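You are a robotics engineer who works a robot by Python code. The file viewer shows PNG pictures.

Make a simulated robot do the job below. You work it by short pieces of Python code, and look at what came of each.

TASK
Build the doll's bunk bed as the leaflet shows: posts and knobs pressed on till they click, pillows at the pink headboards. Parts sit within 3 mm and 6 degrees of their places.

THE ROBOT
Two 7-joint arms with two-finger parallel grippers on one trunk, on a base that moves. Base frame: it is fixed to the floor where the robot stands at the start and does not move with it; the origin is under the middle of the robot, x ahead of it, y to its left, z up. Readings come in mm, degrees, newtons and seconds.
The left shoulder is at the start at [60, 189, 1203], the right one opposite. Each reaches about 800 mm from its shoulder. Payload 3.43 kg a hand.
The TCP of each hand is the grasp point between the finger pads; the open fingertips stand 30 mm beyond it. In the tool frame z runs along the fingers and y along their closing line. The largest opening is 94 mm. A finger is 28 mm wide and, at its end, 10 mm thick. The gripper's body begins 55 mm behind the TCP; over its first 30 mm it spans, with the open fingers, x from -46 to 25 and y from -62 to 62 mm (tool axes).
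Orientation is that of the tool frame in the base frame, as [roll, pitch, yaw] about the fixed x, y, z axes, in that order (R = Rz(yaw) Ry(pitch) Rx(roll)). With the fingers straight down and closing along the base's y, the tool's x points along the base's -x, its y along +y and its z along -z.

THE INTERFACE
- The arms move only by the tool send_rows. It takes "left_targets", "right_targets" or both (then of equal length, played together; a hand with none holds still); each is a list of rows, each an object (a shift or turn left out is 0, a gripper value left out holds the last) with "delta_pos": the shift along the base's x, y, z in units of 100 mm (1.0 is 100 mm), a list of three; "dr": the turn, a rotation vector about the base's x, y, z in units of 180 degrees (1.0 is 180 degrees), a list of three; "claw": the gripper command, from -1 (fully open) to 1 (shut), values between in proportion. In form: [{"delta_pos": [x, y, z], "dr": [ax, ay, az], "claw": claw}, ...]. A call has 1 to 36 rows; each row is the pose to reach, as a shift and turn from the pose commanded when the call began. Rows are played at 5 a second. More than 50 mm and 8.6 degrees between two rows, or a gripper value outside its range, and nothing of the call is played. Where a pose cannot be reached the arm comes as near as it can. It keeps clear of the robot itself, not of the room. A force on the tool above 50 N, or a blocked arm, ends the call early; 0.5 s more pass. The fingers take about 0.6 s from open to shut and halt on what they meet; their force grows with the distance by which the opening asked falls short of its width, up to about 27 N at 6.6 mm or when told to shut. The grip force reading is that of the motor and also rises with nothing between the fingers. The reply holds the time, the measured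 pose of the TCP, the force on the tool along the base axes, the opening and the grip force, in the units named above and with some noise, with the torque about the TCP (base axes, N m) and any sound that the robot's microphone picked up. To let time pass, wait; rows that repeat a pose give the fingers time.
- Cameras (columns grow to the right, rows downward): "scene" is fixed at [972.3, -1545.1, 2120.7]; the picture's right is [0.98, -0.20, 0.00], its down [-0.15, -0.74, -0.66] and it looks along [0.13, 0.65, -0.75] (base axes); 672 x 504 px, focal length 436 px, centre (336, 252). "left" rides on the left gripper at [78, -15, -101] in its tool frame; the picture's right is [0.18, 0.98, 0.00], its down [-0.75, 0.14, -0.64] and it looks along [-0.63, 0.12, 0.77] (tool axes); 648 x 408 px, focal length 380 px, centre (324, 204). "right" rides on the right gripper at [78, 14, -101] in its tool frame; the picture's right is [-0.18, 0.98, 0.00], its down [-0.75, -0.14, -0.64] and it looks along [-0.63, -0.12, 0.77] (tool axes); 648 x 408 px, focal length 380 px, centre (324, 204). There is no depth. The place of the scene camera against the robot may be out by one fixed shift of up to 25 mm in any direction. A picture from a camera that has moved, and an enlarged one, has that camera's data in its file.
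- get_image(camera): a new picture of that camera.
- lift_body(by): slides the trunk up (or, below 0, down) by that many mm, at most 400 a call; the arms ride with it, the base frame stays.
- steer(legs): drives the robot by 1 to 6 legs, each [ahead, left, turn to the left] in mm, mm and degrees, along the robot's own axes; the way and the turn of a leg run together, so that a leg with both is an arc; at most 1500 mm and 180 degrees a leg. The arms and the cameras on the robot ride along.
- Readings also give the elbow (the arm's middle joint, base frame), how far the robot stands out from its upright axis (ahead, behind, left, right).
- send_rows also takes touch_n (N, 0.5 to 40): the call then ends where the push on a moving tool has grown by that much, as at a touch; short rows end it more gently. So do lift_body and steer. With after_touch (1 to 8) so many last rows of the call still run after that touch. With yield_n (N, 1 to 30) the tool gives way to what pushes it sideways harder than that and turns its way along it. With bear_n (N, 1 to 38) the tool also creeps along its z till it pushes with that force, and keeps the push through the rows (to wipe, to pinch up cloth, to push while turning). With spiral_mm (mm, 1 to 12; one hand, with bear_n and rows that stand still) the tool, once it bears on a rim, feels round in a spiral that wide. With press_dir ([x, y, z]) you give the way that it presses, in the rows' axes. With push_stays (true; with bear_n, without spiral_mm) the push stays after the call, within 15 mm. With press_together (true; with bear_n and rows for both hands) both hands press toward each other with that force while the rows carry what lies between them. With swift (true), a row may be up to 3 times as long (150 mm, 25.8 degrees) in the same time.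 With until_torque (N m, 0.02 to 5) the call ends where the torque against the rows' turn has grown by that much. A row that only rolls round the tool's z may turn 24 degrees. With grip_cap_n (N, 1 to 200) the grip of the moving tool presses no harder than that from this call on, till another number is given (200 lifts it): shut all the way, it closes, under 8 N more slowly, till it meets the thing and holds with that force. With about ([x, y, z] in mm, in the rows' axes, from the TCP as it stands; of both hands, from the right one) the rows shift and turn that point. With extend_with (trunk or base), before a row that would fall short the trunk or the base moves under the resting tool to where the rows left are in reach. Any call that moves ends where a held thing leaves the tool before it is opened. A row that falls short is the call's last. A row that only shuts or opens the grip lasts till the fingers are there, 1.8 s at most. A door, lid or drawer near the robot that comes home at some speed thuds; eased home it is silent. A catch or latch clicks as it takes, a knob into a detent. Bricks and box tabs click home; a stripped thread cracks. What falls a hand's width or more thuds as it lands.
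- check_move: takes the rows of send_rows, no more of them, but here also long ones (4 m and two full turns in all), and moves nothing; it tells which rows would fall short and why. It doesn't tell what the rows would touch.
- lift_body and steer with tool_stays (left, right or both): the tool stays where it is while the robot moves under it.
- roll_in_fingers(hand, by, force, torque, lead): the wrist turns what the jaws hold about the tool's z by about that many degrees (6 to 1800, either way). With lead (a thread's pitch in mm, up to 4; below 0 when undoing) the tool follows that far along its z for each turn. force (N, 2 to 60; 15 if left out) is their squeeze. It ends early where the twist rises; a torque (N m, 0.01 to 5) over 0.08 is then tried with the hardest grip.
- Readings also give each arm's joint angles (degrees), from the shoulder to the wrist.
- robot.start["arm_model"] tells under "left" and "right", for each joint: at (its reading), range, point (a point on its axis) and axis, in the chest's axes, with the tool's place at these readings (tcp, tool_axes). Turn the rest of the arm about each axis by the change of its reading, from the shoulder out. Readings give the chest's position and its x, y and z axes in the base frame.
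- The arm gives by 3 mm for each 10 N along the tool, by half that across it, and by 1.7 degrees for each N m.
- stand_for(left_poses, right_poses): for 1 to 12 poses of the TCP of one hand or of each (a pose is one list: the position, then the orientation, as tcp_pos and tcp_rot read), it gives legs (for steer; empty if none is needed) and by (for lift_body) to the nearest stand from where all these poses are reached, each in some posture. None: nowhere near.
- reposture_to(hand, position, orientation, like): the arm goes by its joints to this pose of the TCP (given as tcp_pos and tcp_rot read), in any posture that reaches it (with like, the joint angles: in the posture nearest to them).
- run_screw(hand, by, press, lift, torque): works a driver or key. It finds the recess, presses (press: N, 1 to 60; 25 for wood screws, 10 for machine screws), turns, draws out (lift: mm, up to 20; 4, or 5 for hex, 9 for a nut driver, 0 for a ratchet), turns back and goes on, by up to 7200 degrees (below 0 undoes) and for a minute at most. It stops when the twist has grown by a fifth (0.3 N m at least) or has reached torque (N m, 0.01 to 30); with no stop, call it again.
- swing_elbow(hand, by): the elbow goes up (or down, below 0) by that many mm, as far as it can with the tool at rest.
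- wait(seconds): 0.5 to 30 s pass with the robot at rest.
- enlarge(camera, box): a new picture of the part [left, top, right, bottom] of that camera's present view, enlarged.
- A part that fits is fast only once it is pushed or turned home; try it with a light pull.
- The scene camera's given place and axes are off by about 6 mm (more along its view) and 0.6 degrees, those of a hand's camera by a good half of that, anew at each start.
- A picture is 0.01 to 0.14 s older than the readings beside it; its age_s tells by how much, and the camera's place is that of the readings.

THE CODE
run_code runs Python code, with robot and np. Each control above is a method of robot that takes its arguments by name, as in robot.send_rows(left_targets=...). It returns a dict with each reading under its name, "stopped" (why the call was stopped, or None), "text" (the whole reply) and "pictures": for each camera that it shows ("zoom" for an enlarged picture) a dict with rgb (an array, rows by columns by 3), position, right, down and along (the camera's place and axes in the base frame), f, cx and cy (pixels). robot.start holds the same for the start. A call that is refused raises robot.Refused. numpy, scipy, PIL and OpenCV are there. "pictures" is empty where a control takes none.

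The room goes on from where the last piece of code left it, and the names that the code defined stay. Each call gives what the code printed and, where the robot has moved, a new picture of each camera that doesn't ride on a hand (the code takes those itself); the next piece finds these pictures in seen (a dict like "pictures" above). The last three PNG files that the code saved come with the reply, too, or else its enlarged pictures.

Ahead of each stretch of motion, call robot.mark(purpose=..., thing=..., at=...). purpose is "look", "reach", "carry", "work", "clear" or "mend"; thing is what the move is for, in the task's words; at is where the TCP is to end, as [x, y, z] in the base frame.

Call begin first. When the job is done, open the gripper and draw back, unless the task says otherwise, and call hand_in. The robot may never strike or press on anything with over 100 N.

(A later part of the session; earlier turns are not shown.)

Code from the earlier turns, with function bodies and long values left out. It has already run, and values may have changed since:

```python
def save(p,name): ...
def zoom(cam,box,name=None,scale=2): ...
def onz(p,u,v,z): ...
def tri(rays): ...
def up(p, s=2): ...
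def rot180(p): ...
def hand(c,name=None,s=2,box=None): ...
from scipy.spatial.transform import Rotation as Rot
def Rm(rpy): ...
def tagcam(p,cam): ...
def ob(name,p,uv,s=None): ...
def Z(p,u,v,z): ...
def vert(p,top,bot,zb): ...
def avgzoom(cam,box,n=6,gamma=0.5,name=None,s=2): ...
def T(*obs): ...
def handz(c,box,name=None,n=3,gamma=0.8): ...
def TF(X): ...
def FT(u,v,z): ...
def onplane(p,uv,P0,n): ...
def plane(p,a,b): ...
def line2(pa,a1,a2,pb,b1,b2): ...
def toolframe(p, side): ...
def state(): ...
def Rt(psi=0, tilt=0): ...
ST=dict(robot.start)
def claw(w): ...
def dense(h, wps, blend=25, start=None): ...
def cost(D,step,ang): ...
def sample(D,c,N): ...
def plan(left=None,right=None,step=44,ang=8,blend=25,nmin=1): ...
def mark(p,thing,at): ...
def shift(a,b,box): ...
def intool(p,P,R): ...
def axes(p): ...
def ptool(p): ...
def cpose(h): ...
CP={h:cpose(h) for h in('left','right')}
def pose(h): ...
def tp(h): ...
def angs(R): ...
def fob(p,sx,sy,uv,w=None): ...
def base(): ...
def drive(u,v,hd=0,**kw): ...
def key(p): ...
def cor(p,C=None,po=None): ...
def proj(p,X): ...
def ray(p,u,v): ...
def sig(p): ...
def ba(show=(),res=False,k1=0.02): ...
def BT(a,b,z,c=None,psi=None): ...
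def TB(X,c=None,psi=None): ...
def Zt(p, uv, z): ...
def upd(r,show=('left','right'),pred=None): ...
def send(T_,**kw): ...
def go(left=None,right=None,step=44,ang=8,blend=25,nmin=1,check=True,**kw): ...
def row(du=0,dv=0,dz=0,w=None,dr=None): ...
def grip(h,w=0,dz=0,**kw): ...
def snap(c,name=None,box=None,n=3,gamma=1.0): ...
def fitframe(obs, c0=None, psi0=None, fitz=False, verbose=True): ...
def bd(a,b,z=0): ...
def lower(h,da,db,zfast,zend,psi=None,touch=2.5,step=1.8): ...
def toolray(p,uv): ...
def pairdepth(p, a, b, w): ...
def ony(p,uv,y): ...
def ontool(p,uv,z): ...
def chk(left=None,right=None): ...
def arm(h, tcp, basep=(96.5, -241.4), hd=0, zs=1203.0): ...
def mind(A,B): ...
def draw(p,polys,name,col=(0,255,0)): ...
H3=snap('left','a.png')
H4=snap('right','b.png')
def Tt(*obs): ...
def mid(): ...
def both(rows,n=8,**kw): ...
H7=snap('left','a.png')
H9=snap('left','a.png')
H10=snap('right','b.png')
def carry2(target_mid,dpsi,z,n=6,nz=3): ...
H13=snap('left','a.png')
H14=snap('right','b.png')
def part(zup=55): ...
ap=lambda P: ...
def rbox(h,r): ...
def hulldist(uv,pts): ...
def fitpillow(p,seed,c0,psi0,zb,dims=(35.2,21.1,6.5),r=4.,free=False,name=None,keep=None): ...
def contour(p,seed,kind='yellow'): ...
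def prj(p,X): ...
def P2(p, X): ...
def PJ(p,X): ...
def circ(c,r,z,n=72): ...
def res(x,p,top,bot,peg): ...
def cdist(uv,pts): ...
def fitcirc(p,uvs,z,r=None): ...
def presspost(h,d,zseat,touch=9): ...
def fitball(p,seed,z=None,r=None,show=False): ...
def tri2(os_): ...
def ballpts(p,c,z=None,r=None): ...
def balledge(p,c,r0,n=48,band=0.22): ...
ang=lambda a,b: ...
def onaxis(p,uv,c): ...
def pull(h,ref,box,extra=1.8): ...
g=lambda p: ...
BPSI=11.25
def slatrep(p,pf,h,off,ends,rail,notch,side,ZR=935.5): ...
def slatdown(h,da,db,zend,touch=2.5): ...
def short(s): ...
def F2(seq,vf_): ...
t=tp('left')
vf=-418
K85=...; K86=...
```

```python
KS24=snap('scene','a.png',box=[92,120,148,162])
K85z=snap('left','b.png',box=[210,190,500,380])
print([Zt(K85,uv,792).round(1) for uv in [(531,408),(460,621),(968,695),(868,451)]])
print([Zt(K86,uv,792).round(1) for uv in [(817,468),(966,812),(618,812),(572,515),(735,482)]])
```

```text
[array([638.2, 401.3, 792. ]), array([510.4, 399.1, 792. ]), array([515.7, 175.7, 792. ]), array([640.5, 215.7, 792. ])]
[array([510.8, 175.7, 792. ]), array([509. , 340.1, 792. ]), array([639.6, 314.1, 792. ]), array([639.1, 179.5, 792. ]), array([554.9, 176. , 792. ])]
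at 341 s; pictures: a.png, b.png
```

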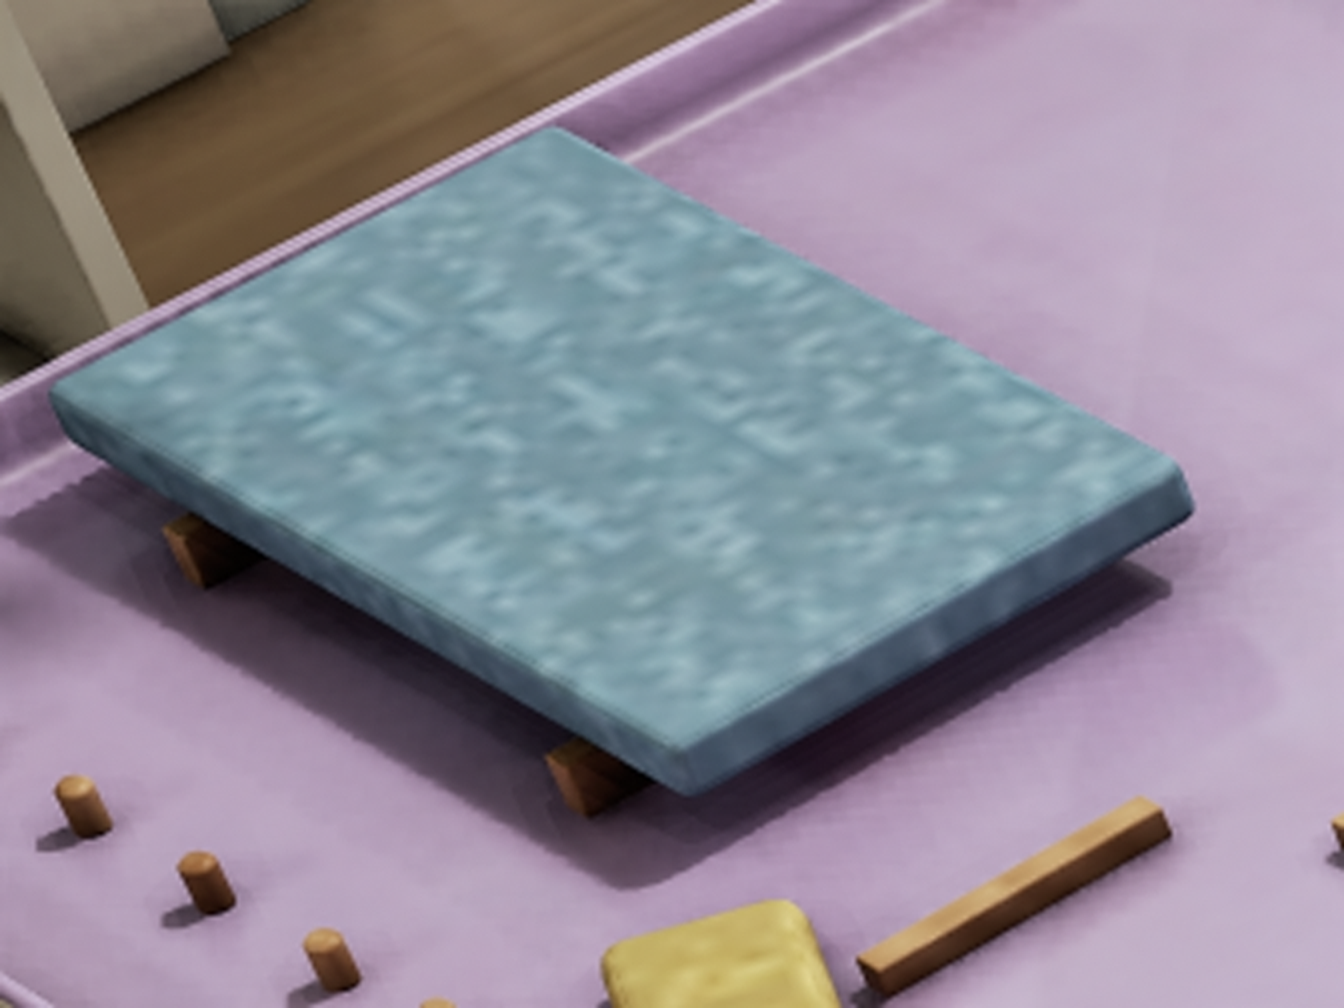

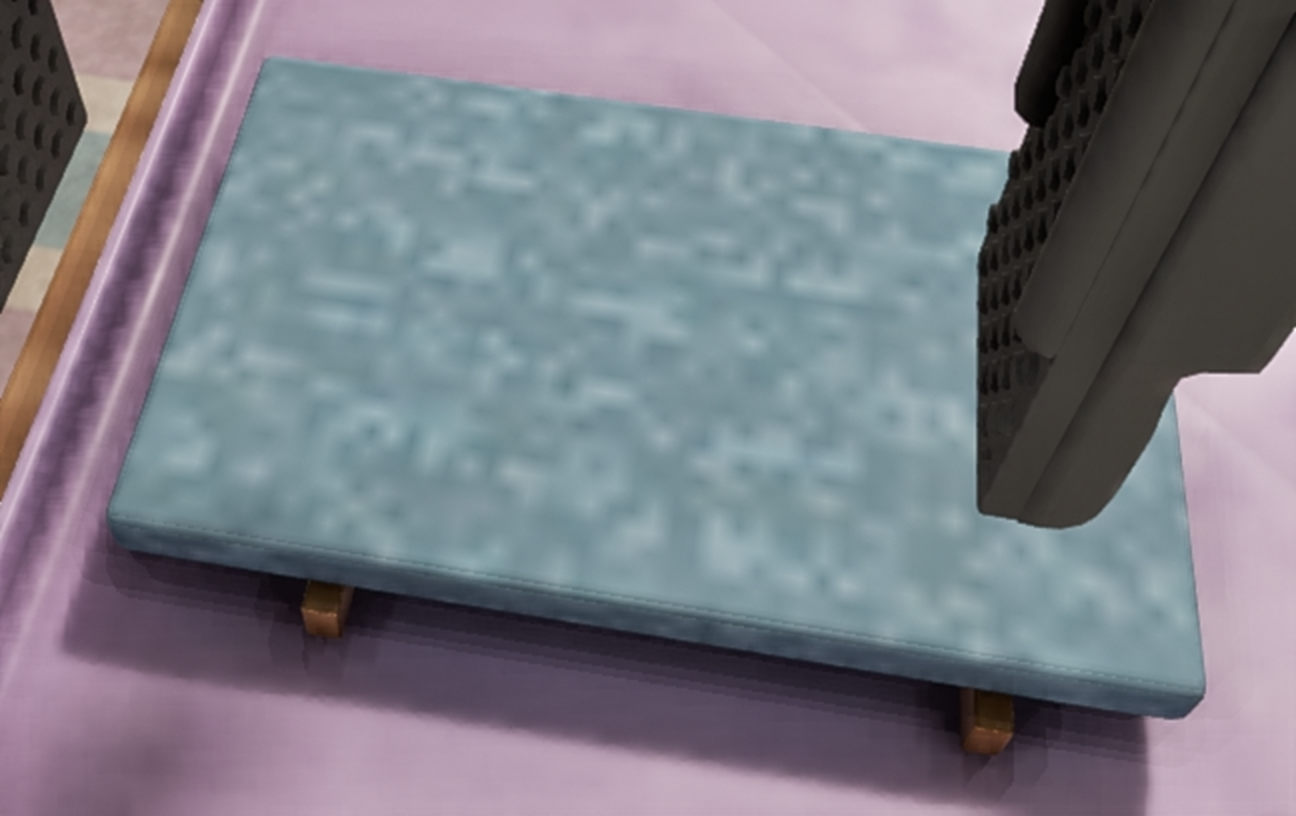

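```python
mark('reach','mattress',(489.7,308,815.5))
go(left=[((489,308,880),Rt(0.5),90),((489,308,832),Rt(0.5),90)],right=[((655.5,309.7,880),Rt(-89.5),0),((655.5,309.7,832),Rt(-89.5),0)],step=36,blend=20)
K87=snap('left','a.png'); K88=snap('right','b.png')
```

```text
t=342.5 stopped= 
left: T[488.1 309.4 832.3] (meas[-0.2  0.3  0.1]) ang[-0.06, 0.01, 0.29] w89.6 g0.1 F[-0.2  0.7 -0.6] M[-0.0, 0.01, 0.03]
right: T[654.7 309.7 832.3] (meas[-0.2 -0.   0.1]) ang[0.06, -0.06, -89.36] w0.0 g21.4 F[ 0.9 -0.2  0.1] M[0.01, 0.03, 0.01]
at 343 s; pictures: scene, a.png, b.png
```

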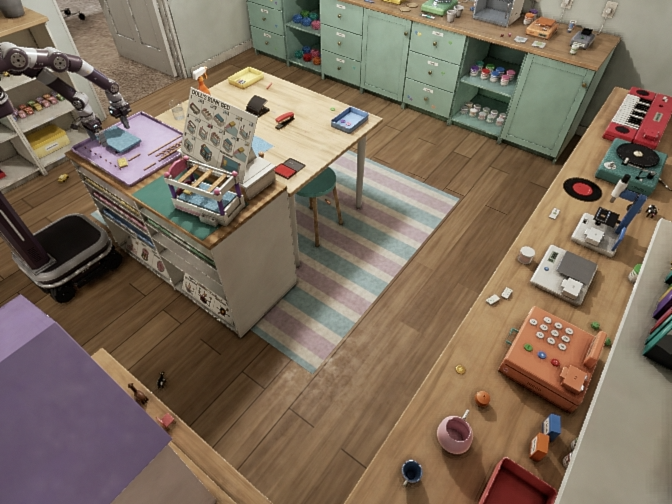

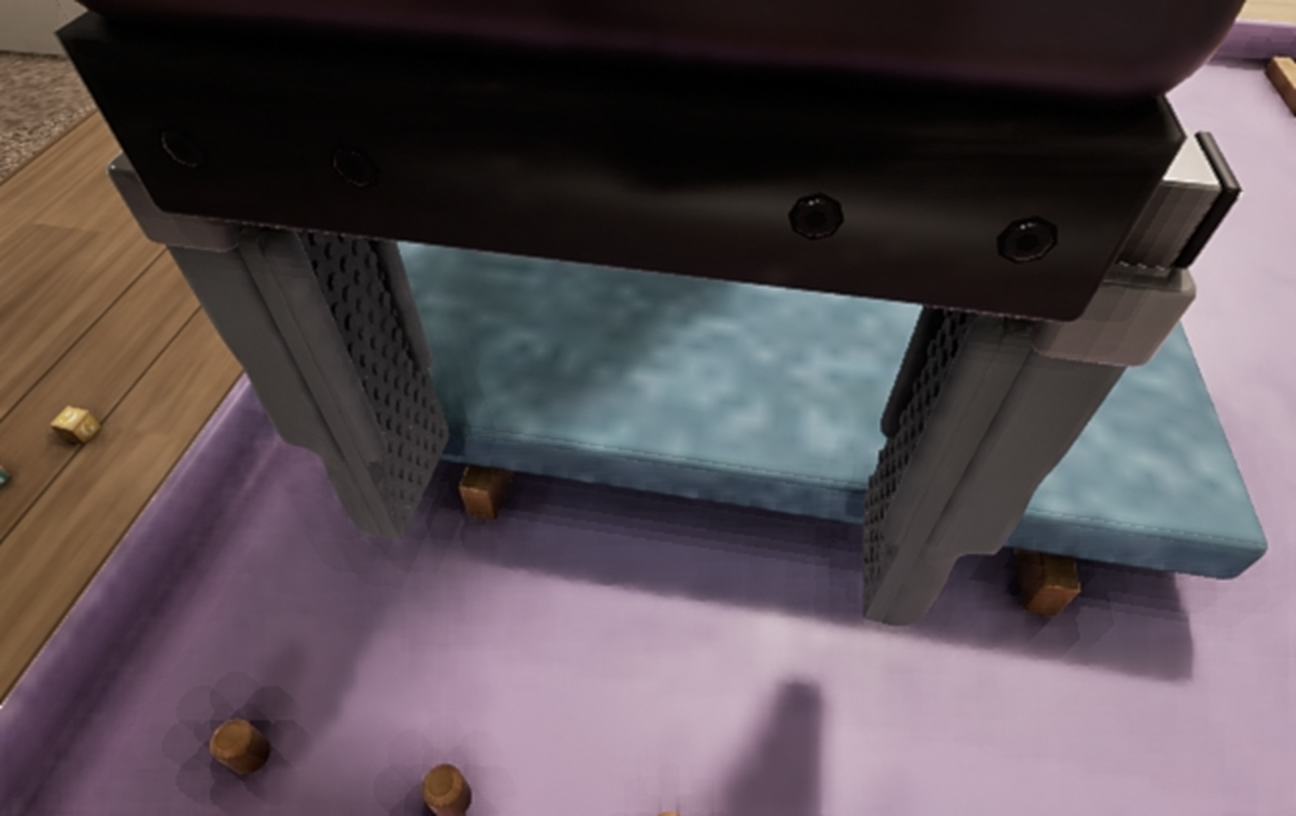

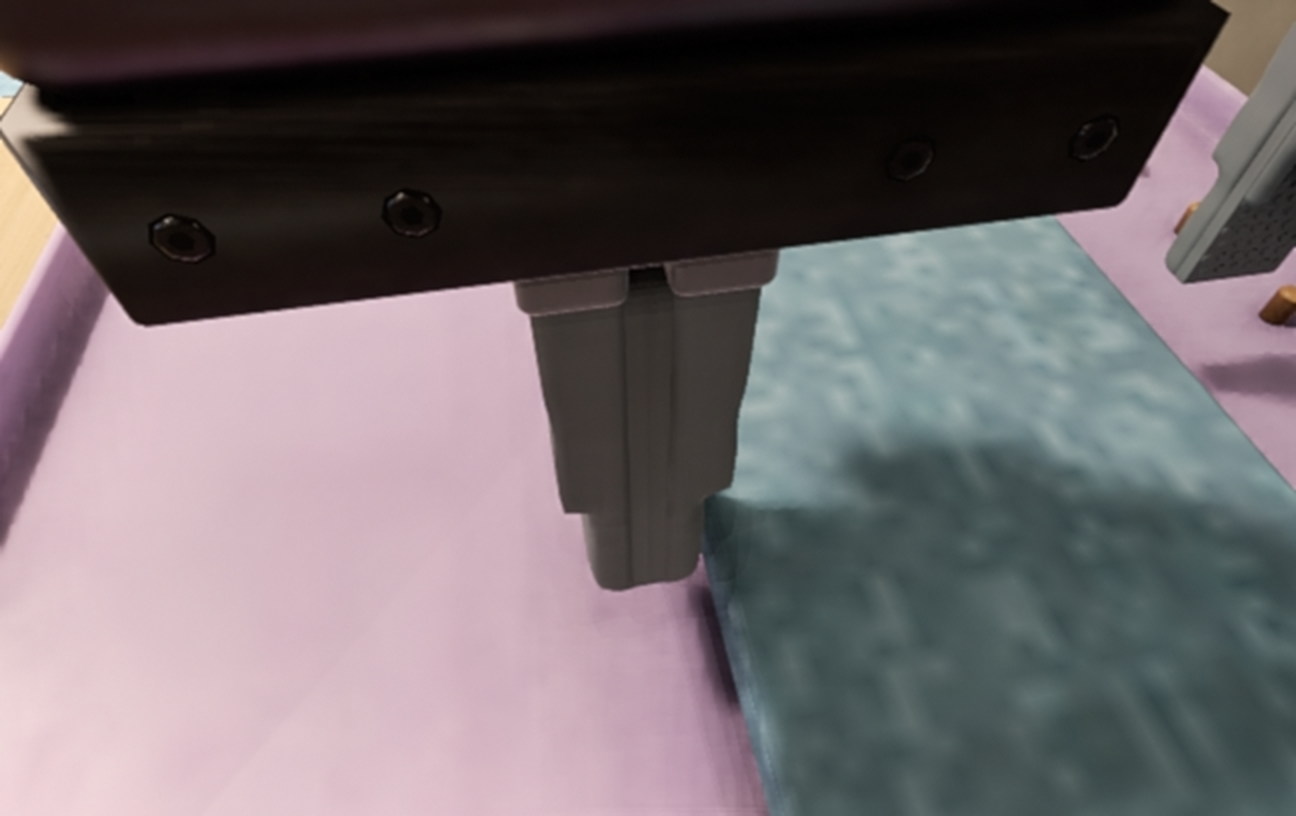

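```python
print('near',[Zt(K87,uv,782).round(1) for uv in [(520,473),(850,521),(1200,575)]],'far',[Zt(K88,uv,782).round(1) for uv in [(705,570),(765,800)]])
zl=815.3-tp('left')[2]; zr=815.3-tp('right')[2]
send({'left_targets':[row(3.5*k,-0.8*k,zl*k) for k in (.3,.55,.75,.9,1)],'right_targets':[row(-1.5*k,0,zr*k) for k in (.3,.55,.75,.9,1)]},touch_n=4)
if not ST['stopped']:
    mark('work','mattress',(493,308.5,815.3))
    r=both([row()]*6)
K89=snap('left','a.png'); K90=snap('right','b.png'); save(H7,'c.png')
```

```text
near [array([507.9, 343. , 782. ]), array([509.3, 262.7, 782. ]), array([509.9, 185.4, 782. ])] far [array([640.1, 311.9, 782. ]), array([639.6, 358.9, 782. ])]
t=344.0 stopped= 
left: T[492.3 308.8 814.8] (meas[ 0.6  0.2 -0.4]) ang[-0.15, -0.01, 0.26] w89.6 g0.1 F[-0.1  2.   0. ] M[-0.01, -0.04, 0.0]
right: T[654.  310.4 814.6] (meas[ 0.7  0.7 -0.6]) ang[0.11, -0.02, -89.4] w0.0 g21.2 F[-0.4 -0.  -0.3] M[0.0, 0.0, 0.0]
t=345.6 stopped= {'left_mean force': [-4.21, -4.28, 0.88], 'right_mean force': [3.91, 4.06, -0.38]}
left: T[497.  308.4 814.6] (meas[0. 0. 0.]) ang[-0.06, 0.37, 0.12] w89.7 g0.1 F[-6.9  0.1  0.9] M[-0.05, 0.13, -0.09]
right: T[650.5 311.7 815.8] (meas[0. 0. 0.]) ang[0.75, -0.06, -89.52] w0.0 g21.4 F[ 6.7  0.8 -0.7] M[0.08, -0.17, -0.05]
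at 346 s; pictures: scene, a.png, b.png, c.png
```

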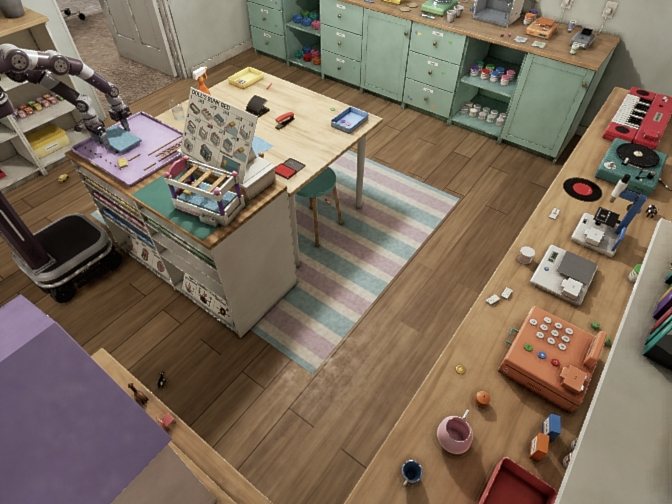

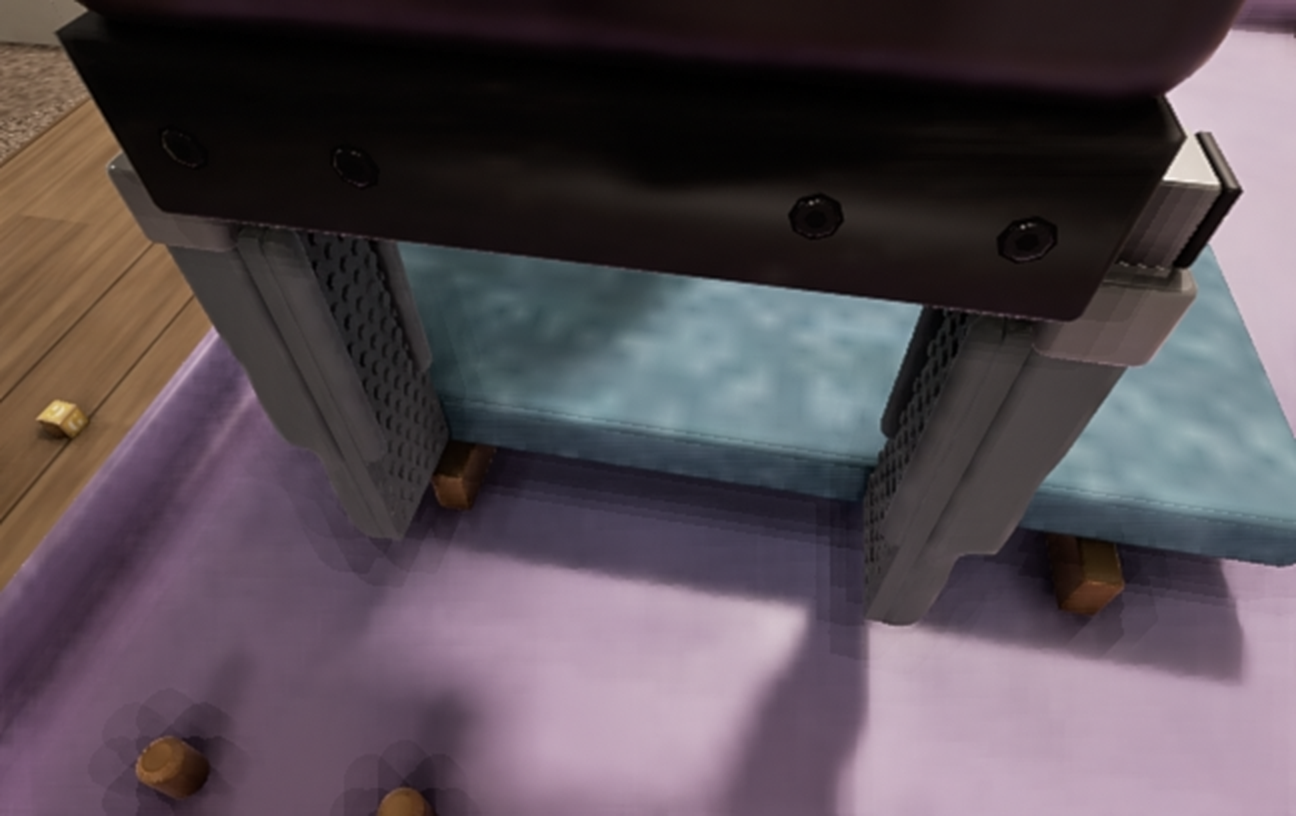

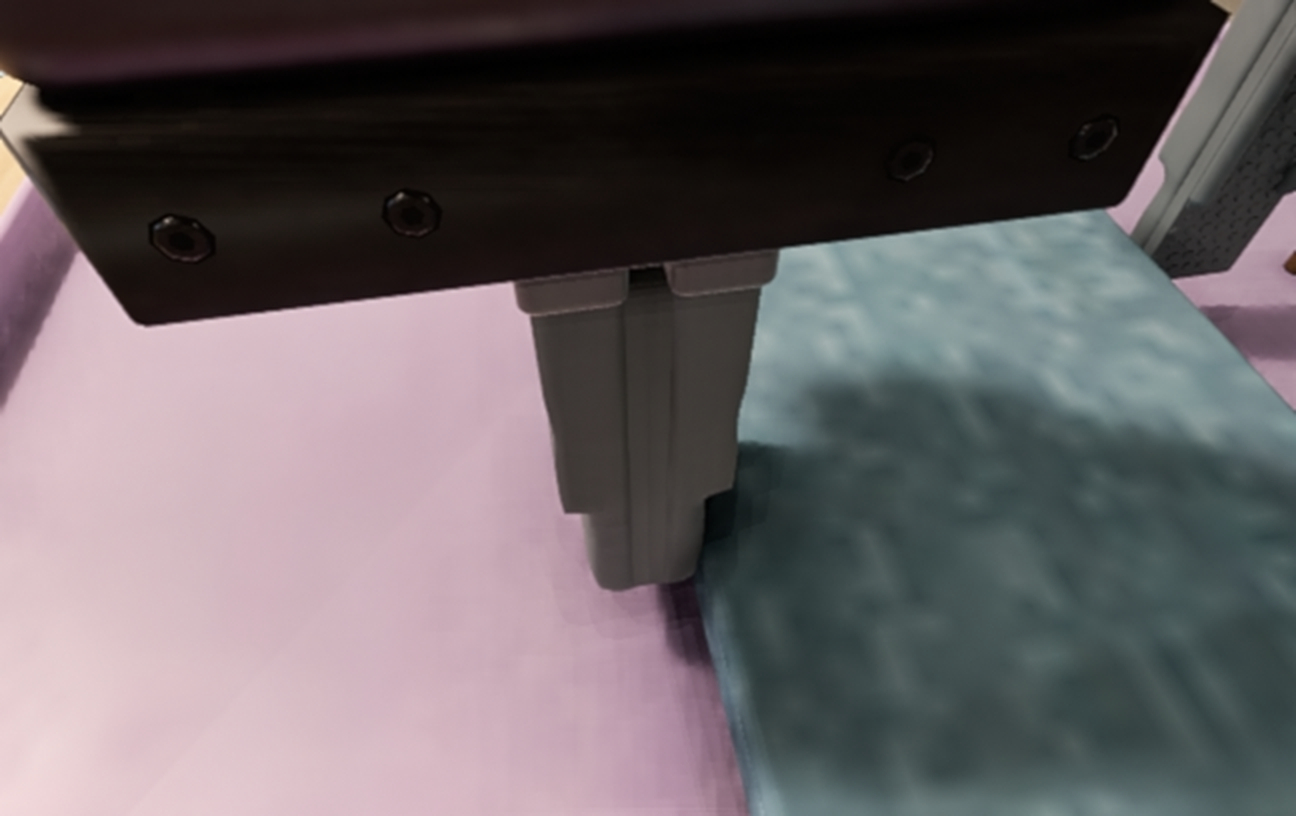

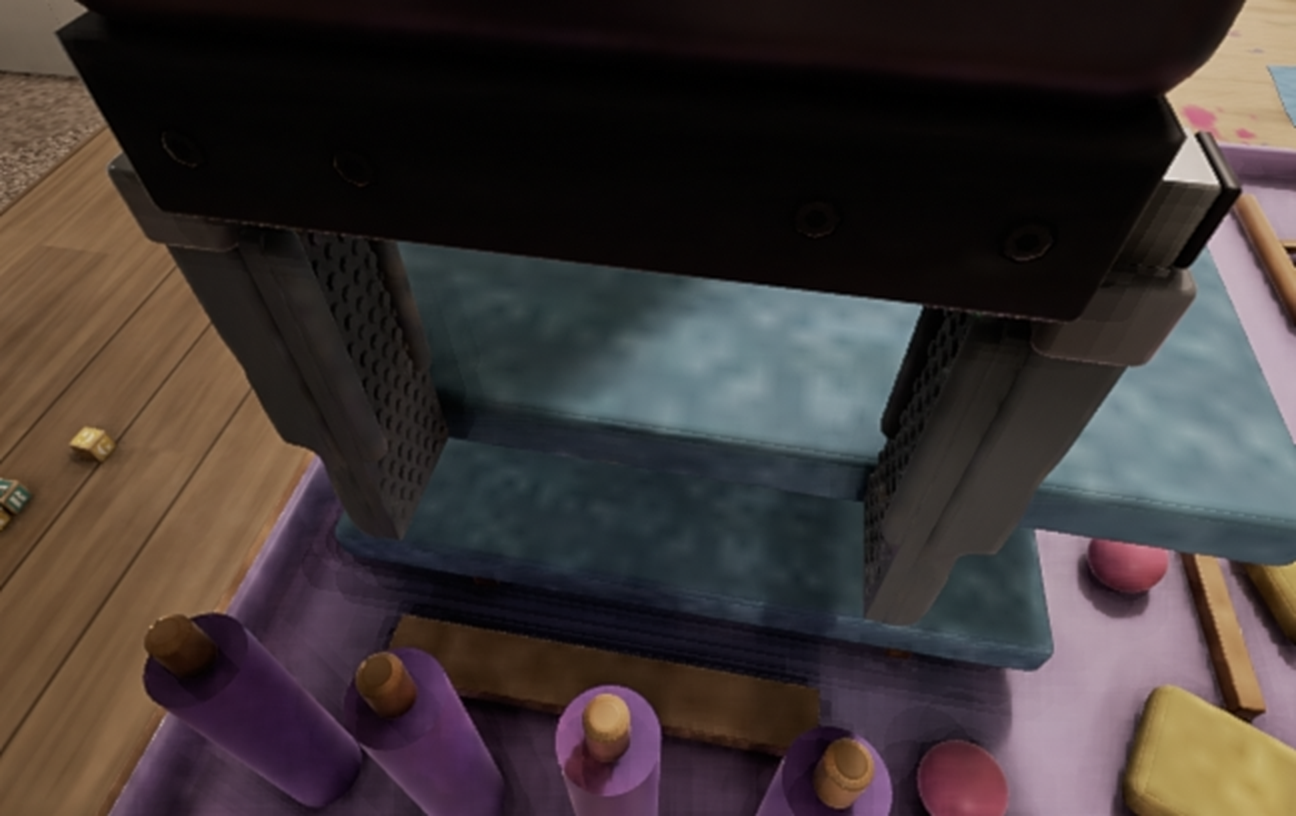

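```python
print(tp('left'),tp('right'),base())
print(ST.keys())
```

```text
[497.  308.4 814.6] [650.5 311.7 815.8] (array([102.8, 515.3]), np.float64(-0.6769290353830376))
dict_keys(['stopped', 'text', 'time_s', 'left_tcp_pos', 'left_tcp_rot', 'left_ft_force', 'left_ft_torque', 'left_gripper_width', 'left_gripper_force', 'left_joint angles', 'left_elbow', 'right_tcp_pos', 'right_tcp_rot', 'right_ft_force', 'right_ft_torque', 'right_gripper_width', 'right_gripper_force', 'right_joint angles', 'right_elbow', 'trunk travel left (down, up)', 'robot x, y, heading', 'stands out', 'chest position', 'chest axes', 'pictures', 'arm_model', "left joints allow a turn about the tool's z of", 'stopped in row 8 (left hand)', "right joints allow a turn about the tool's z of", 'stopped in row 8 (right hand)', 'stopped in row 5 (right hand)', 'left_mean force', 'right_mean force', 'stopped in row 7 (right hand)', 'stopped in row 2 (left hand)', 'stopped in row 9 (left hand)', 'stopped in row 5 (left hand)', 'left_still pressing with', 'stopped in row 4 (left hand)', 'stopped in row 6 (left hand)', 'heard', 'stopped in row 10 (left hand)', 'stopped in row 12 (right hand)', 'stopped in row 13 (left hand)', 'stopped in row 13 (right hand)', 'stopped in row 15 (left hand)', 'stopped in row 12 (left hand)', 'stopped in row 14 (right hand)'])
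at 346 s; pictures: none, as the robot has not moved
```

```python
rows=[row(0,0,4),row(0,0,14),row(0,0,32),row(-3,0,58),row(-11,0,90),row(-20,0,122),row(-28,0,152),row(-33,0,177),row(-36,0,194),row(-37,0,201)]
print(robot.check_move(left_targets=rows,right_targets=rows)['text'][:400])
mark('carry','upper mattress',(537,310,1016))
r=both(rows)
print(r['text'][-600:])
pl=snap('left','a.png');pr=snap('right','b.png')
```

```text
every row is in reach
t=348.1 stopped= 
left: T[ 459.8  308.7 1015.5] (meas[0. 0. 0.]) ang[-0.06, 0.38, 0.3] w90.0 g0.9 F[-8.  -0.5 -0.5] M[-0.02, 0.18, 0.0]
right: T[ 612.6  312.1 1017. ] (meas[0. 0. 0.]) ang[0.74, -0.04, -89.37] w0.0 g21.4 F[8.5 0.8 0.3] M[0.07, -0.21, 0.0]
ht_ft_force: [5.8, 6.3, 0.3]
right_ft_torque: [0.19, -0.11, 0.0]
right_gripper_width: 0.0
right_gripper_force: 21.4
right_joint angles: [1.0, 42.0, 28.8, 74.6, 0.0, 33.8, 87.7]
right_elbow: [100.7, 523.1, 1427.6]
left joints allow a turn about the tool's z of: [220.0, -110.0]
right joints allow a turn about the tool's z of: [80.0, -260.0]
trunk travel left (down, up): [-862.0, 128.0]
robot x, y, heading: [-274.3, 454.0, 41.5]
stands out: [563.0, 249.0, 279.0, 265.0]
chest position: [-271.1, 450.0, 1289.1]
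chest axes: [[0.7475, 0.6642, -0.0019], [-0.6642, 0.7475, 0.0013], [0.0022, 0.0003, 1.0]]
at 348 s; pictures: scene, a.png, b.png
```

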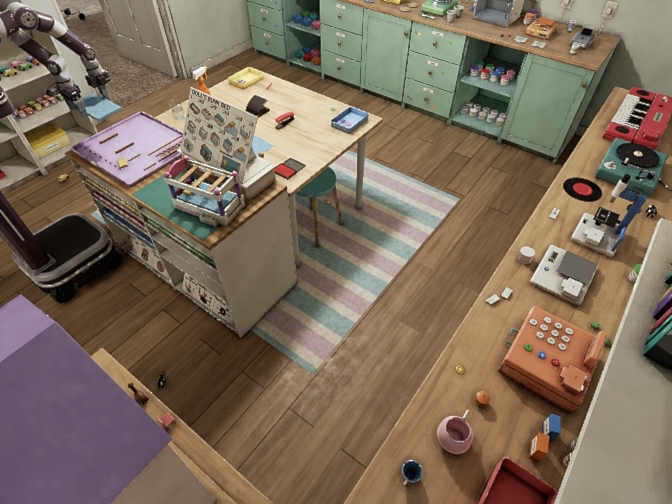

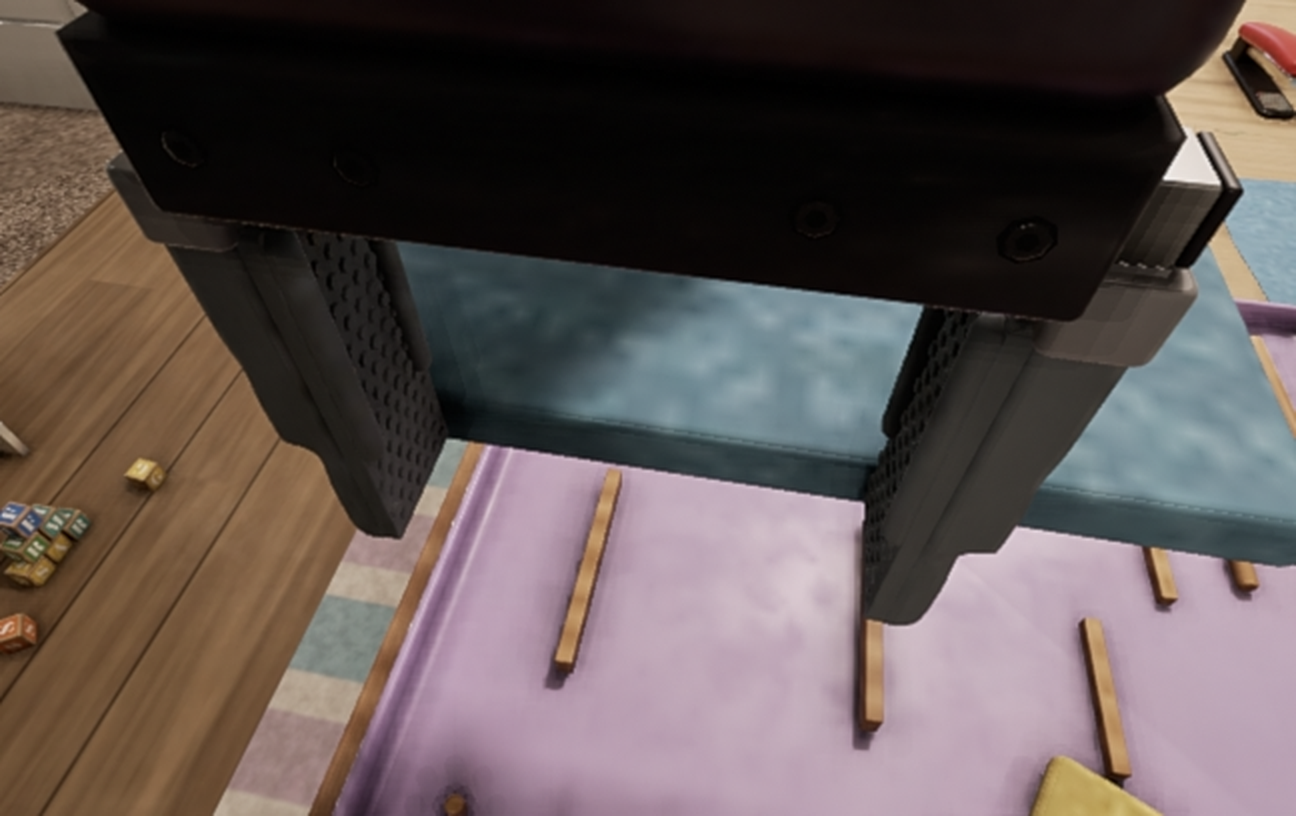

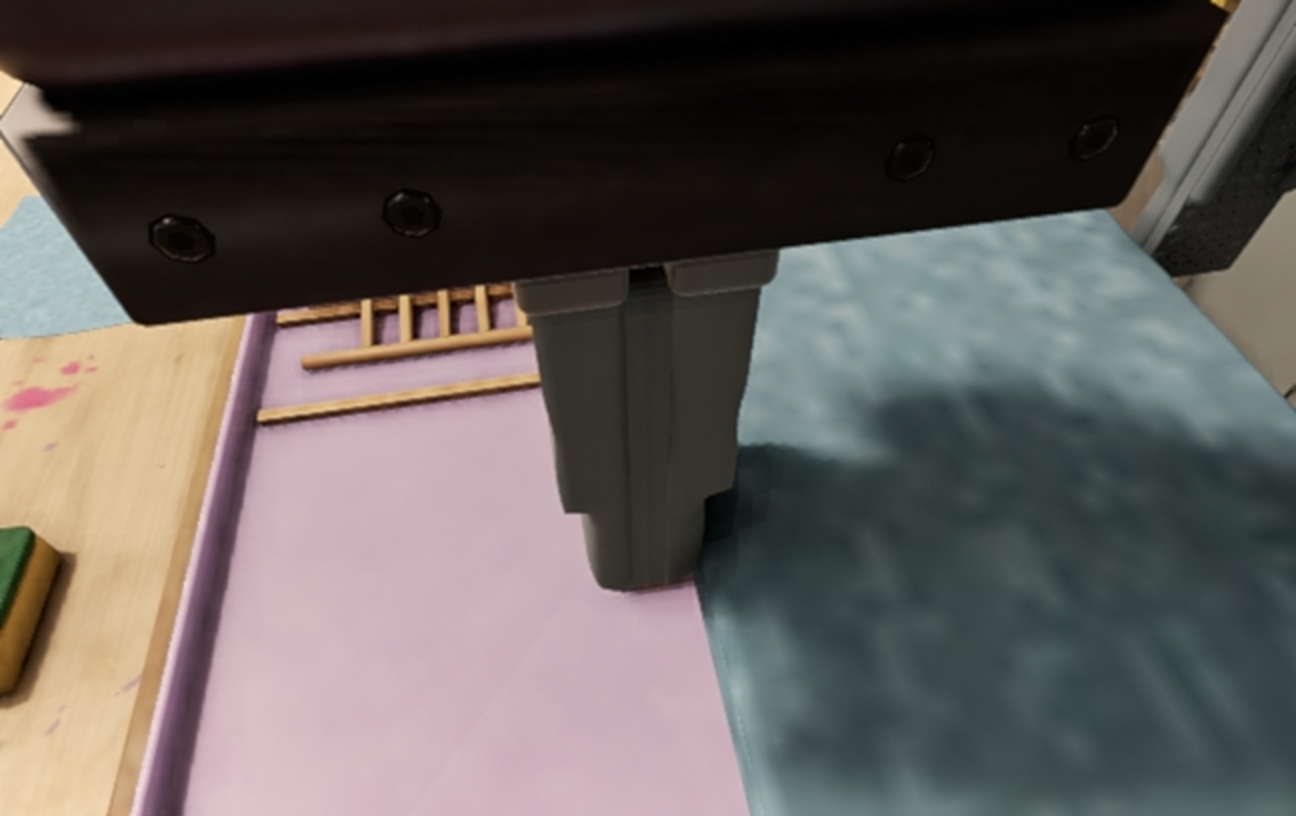

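```python
tm=BT(-2.3,20.8,0);print(tm)
def relcheck(bu,bv,dpsi=11,z=967):
    (u0,v0),h0=base()
    off=np.array([bu-u0,bv-v0,0])
    m=(tp('left')+tp('right'))/2;t=np.array(tm)-off
    Rz=Rot.from_euler('z',dpsi,degrees=True).as_matrix();out={}
    for h in('left','right'):
        d=Rz@(tp(h)-m);P=np.array([t[0]+d[0],t[1]+d[1],tp(h)[2]]);R=Rz@CP[h][1]
        out[h]=[(P,R),(P+[0,0,z-tp('left')[2]],R),(P+[0,0,z+60-tp('left')[2]]+np.r_[bd(-11 if h=='left' else 11,0)[:2],0],R)]
    return chk(**out)[:300]
for b in [(94,-240),(84,-244),(84,-230)]: print(b,relcheck(*b))
```

```text
[ 514. -449.    0.]
(94, -240) every row is in reach
(84, -244) every row is in reach
(84, -230) every row is in reach
at 348 s; pictures: scene
```

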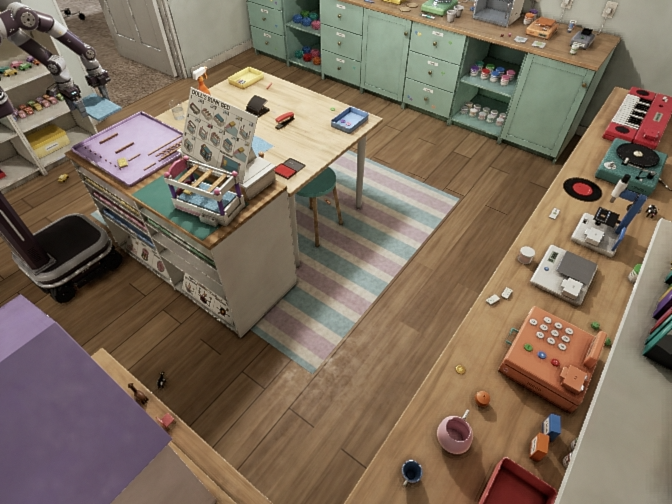

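```python
mark('carry','upper mattress',(446,-440,1016))
r=drive(88,-236,0)
pl=snap('left','a.png');pr=snap('right','b.png');ps=snap('scene','c.png',[158,140,258,215])
print(TB(tp('left')),TB(tp('right')))
```

```text
t=352.5 stopped= 
left: T[ 452.8 -434.7 1015.8] (meas[0. 0. 0.]) ang[-0.15, 0.4, 1.45] w90.0 g0.9 F[-8.9 -1.1  0.1] M[-0.02, 0.18, -0.05]
right: T[ 606.9 -428.2 1016.7] (meas[0. 0. 0.]) ang[0.72, -0.12, -88.21] w0.0 g21.4 F[ 7.3  0.4 -0.2] M[0.04, -0.2, -0.04]
base (array([  91.4, -237.2]), np.float64(0.4832317789348108)) [222.2, -112.5, 42.9]
[ -59.5   46.8 1015.8] [  92.9   23.1 1016.7]
at 353 s; pictures: scene, a.png, b.png, c.png
```

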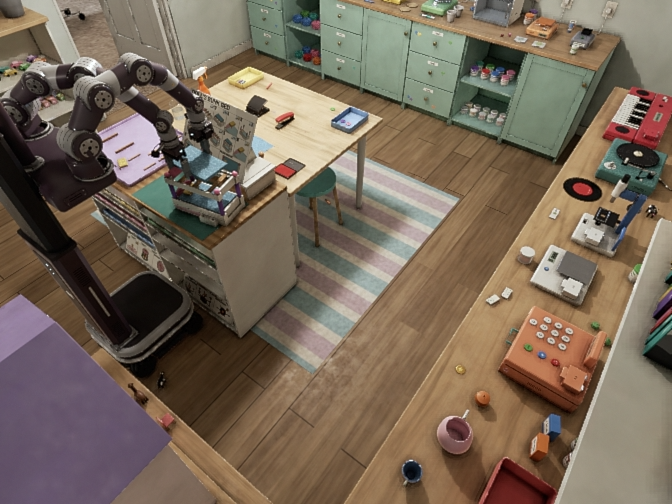

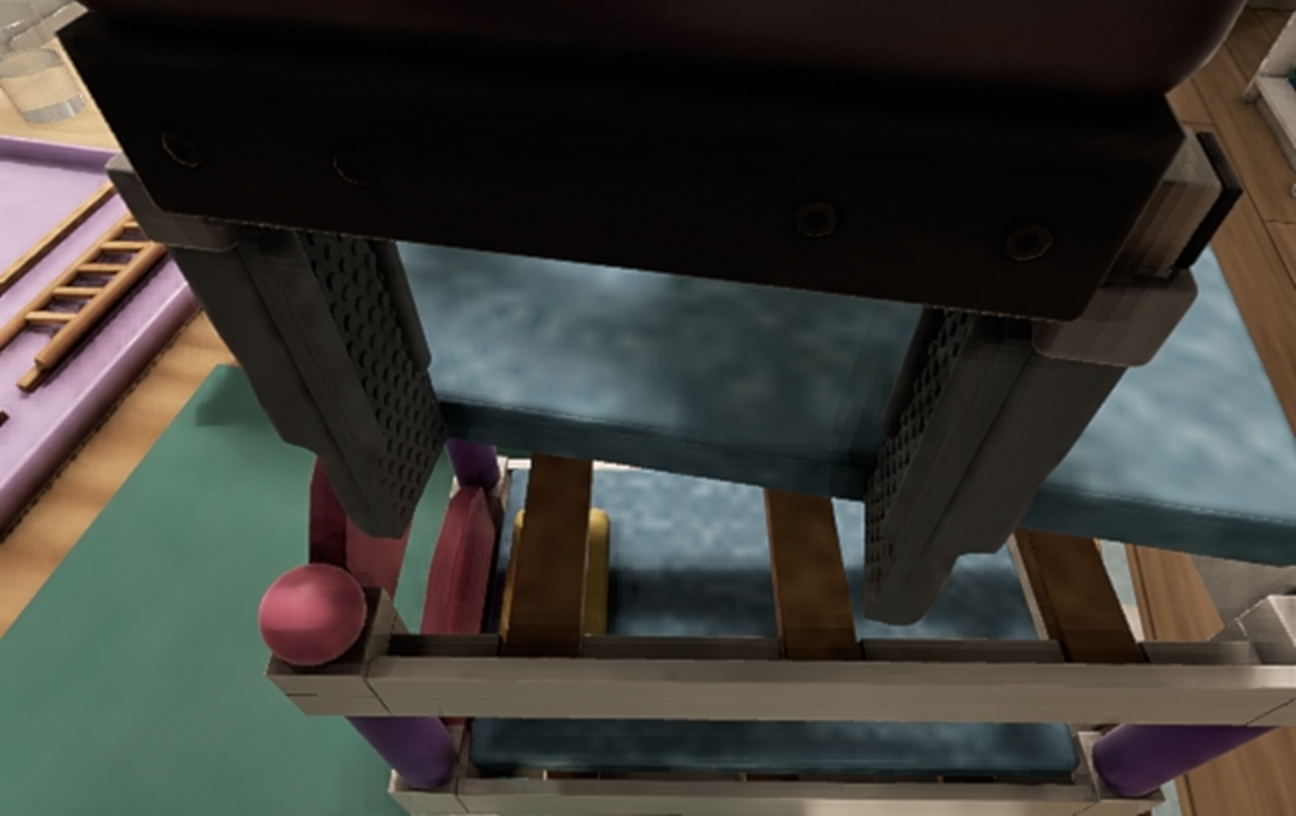

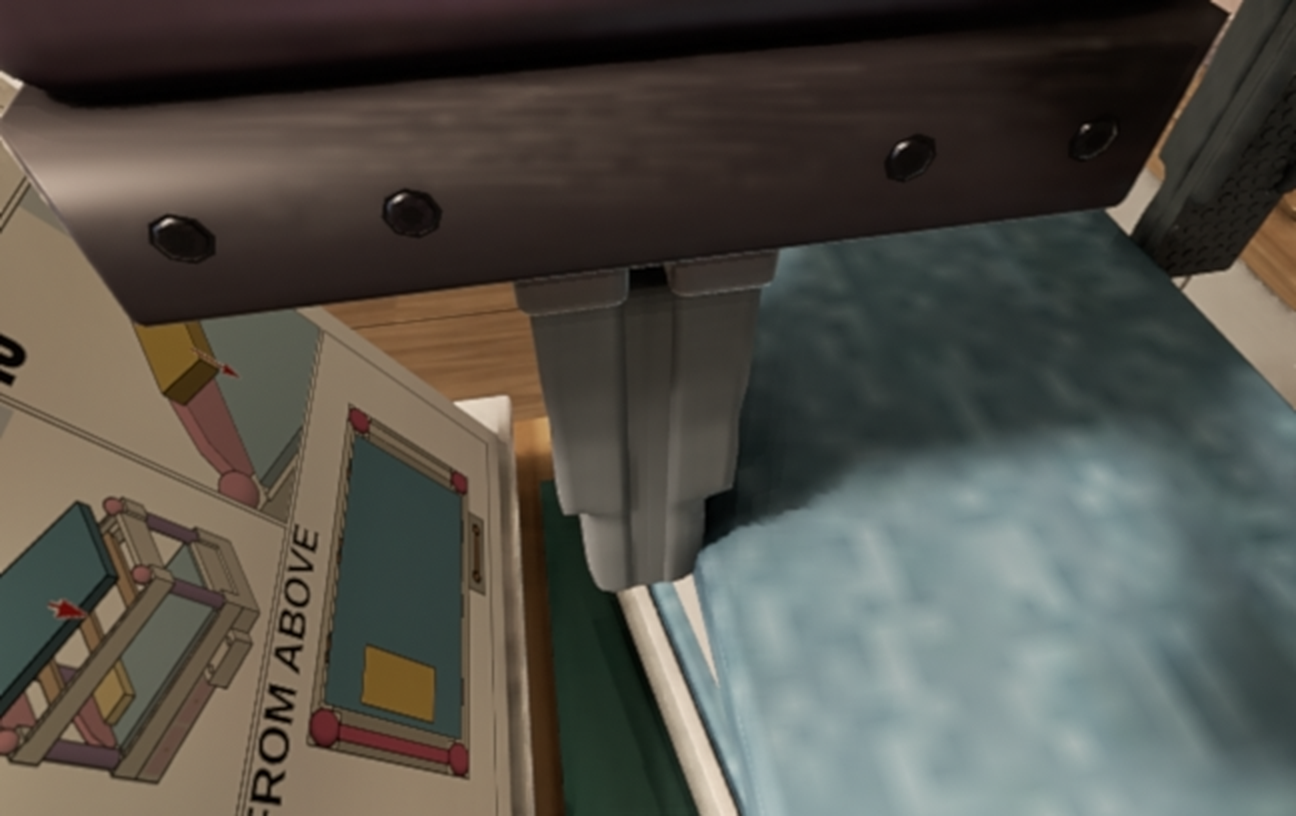

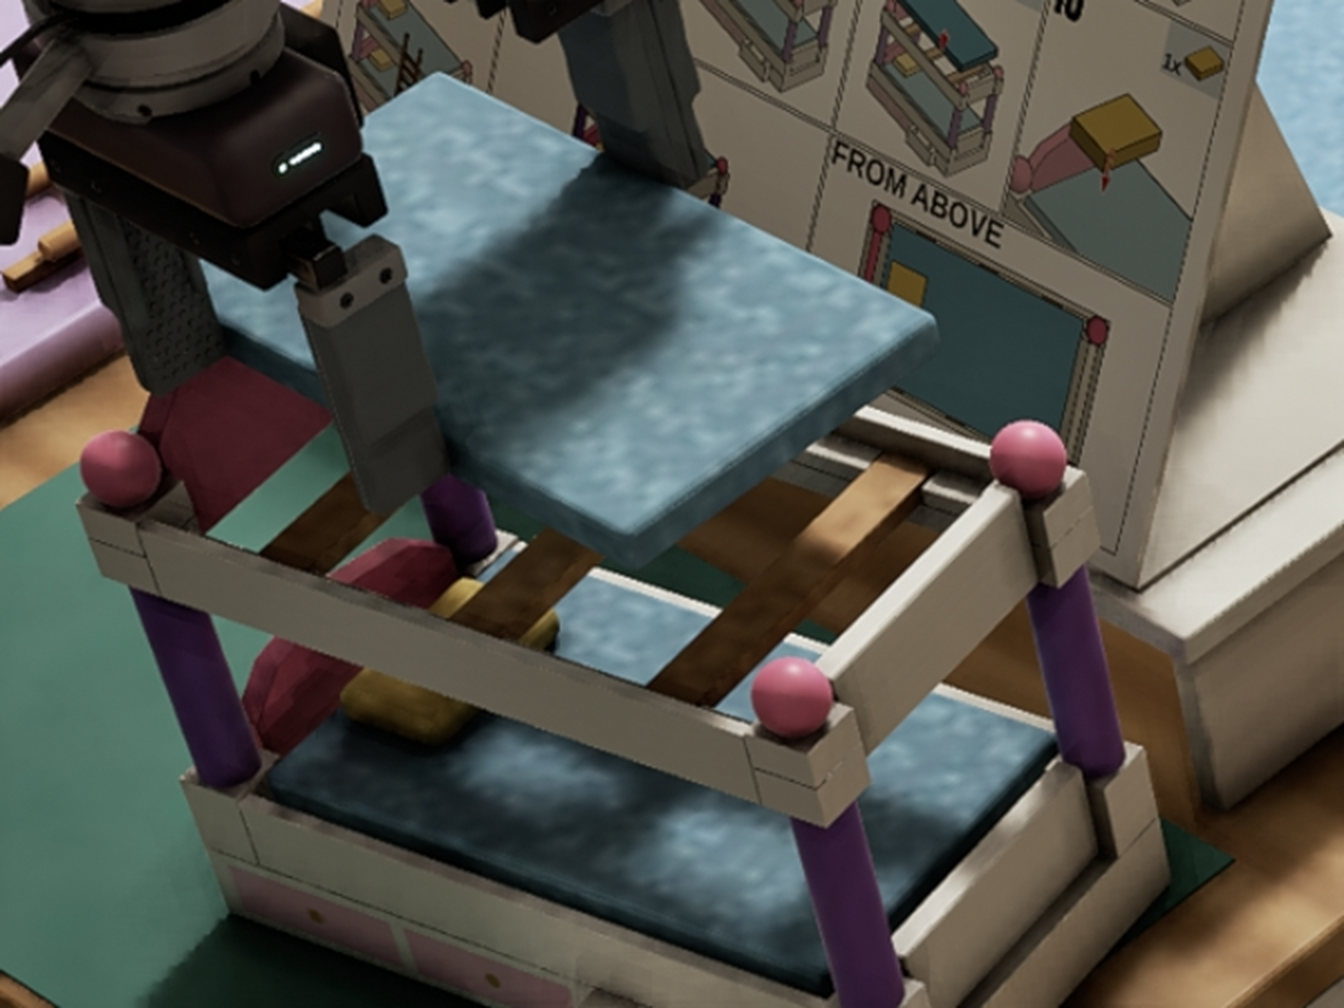

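```python
M0l,M0r,M0s=pl,pr,ps
for zk in (944.5,946.5):
    print(zk,[TB(Zt(ps,uv,zk)) for uv in [(120,466),(792,697),(1028,458)]])
cS,pS=fitframe([(ps,(-62.8,127.7,945),(120,466)),(ps,(-62.8,-127.7,945),(792,697)),(ps,(62.8,-127.7,945),(1028,458))])
for z in (991,993):
    print(z,[TB(Zt(ps,uv,z),cS,pS) for uv in [(438,71),(939,316),(626,532)]])
# hand camera: near edge of mattress
for uv in [(450,402),(860,462),(1290,522)]: print(TB(Zt(pl,uv,993)))
for uv in [(450,438),(860,499),(1290,563)]: print(TB(Zt(pl,uv,981)))
print('knob',TB(Zt(pl,(312,616),947)),'rail',[TB(Zt(pl,uv,935.5)) for uv in[(390,657),(1240,665)]])
sm=snap('scene','a.png',[165,140,235,192])
```

```text
944.5 [array([-62.6, 127.9, 944.5]), array([ -62.8, -128.9,  944.5]), array([  63.7, -128. ,  944.5])]
946.5 [array([-64.3, 125.7, 946.5]), array([ -64.5, -130.7,  946.5]), array([  61.8, -129.8,  946.5])]
frame [ 520.3 -469.9] 11.36 dz 0.0 res [[0.2, 0.2], [-0.1, -0.2], [-0.1, 0.1]]
991 [array([103. , 119.1, 991. ]), array([  64.7, -103.2,  991. ]), array([-62.8, -79.4, 991. ])]
993 [array([100.9, 116.8, 993. ]), array([  62.7, -105.1,  993. ]), array([-64.6, -81.3, 993. ])]
[-35.2  88.2 993. ]
[-50.    1.4 993. ]
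[-63.1 -79.7 993. ]
[-36.   90.4 981. ]
[-51.2  -1.1 981. ]
[-65.4 -86.3 981. ]
knob [-64.3 125.2 947. ] rail [array([-69.5, 108.2, 935.5]), array([ -68.8, -101.9,  935.5])]
at 353 s; pictures: a.png
```

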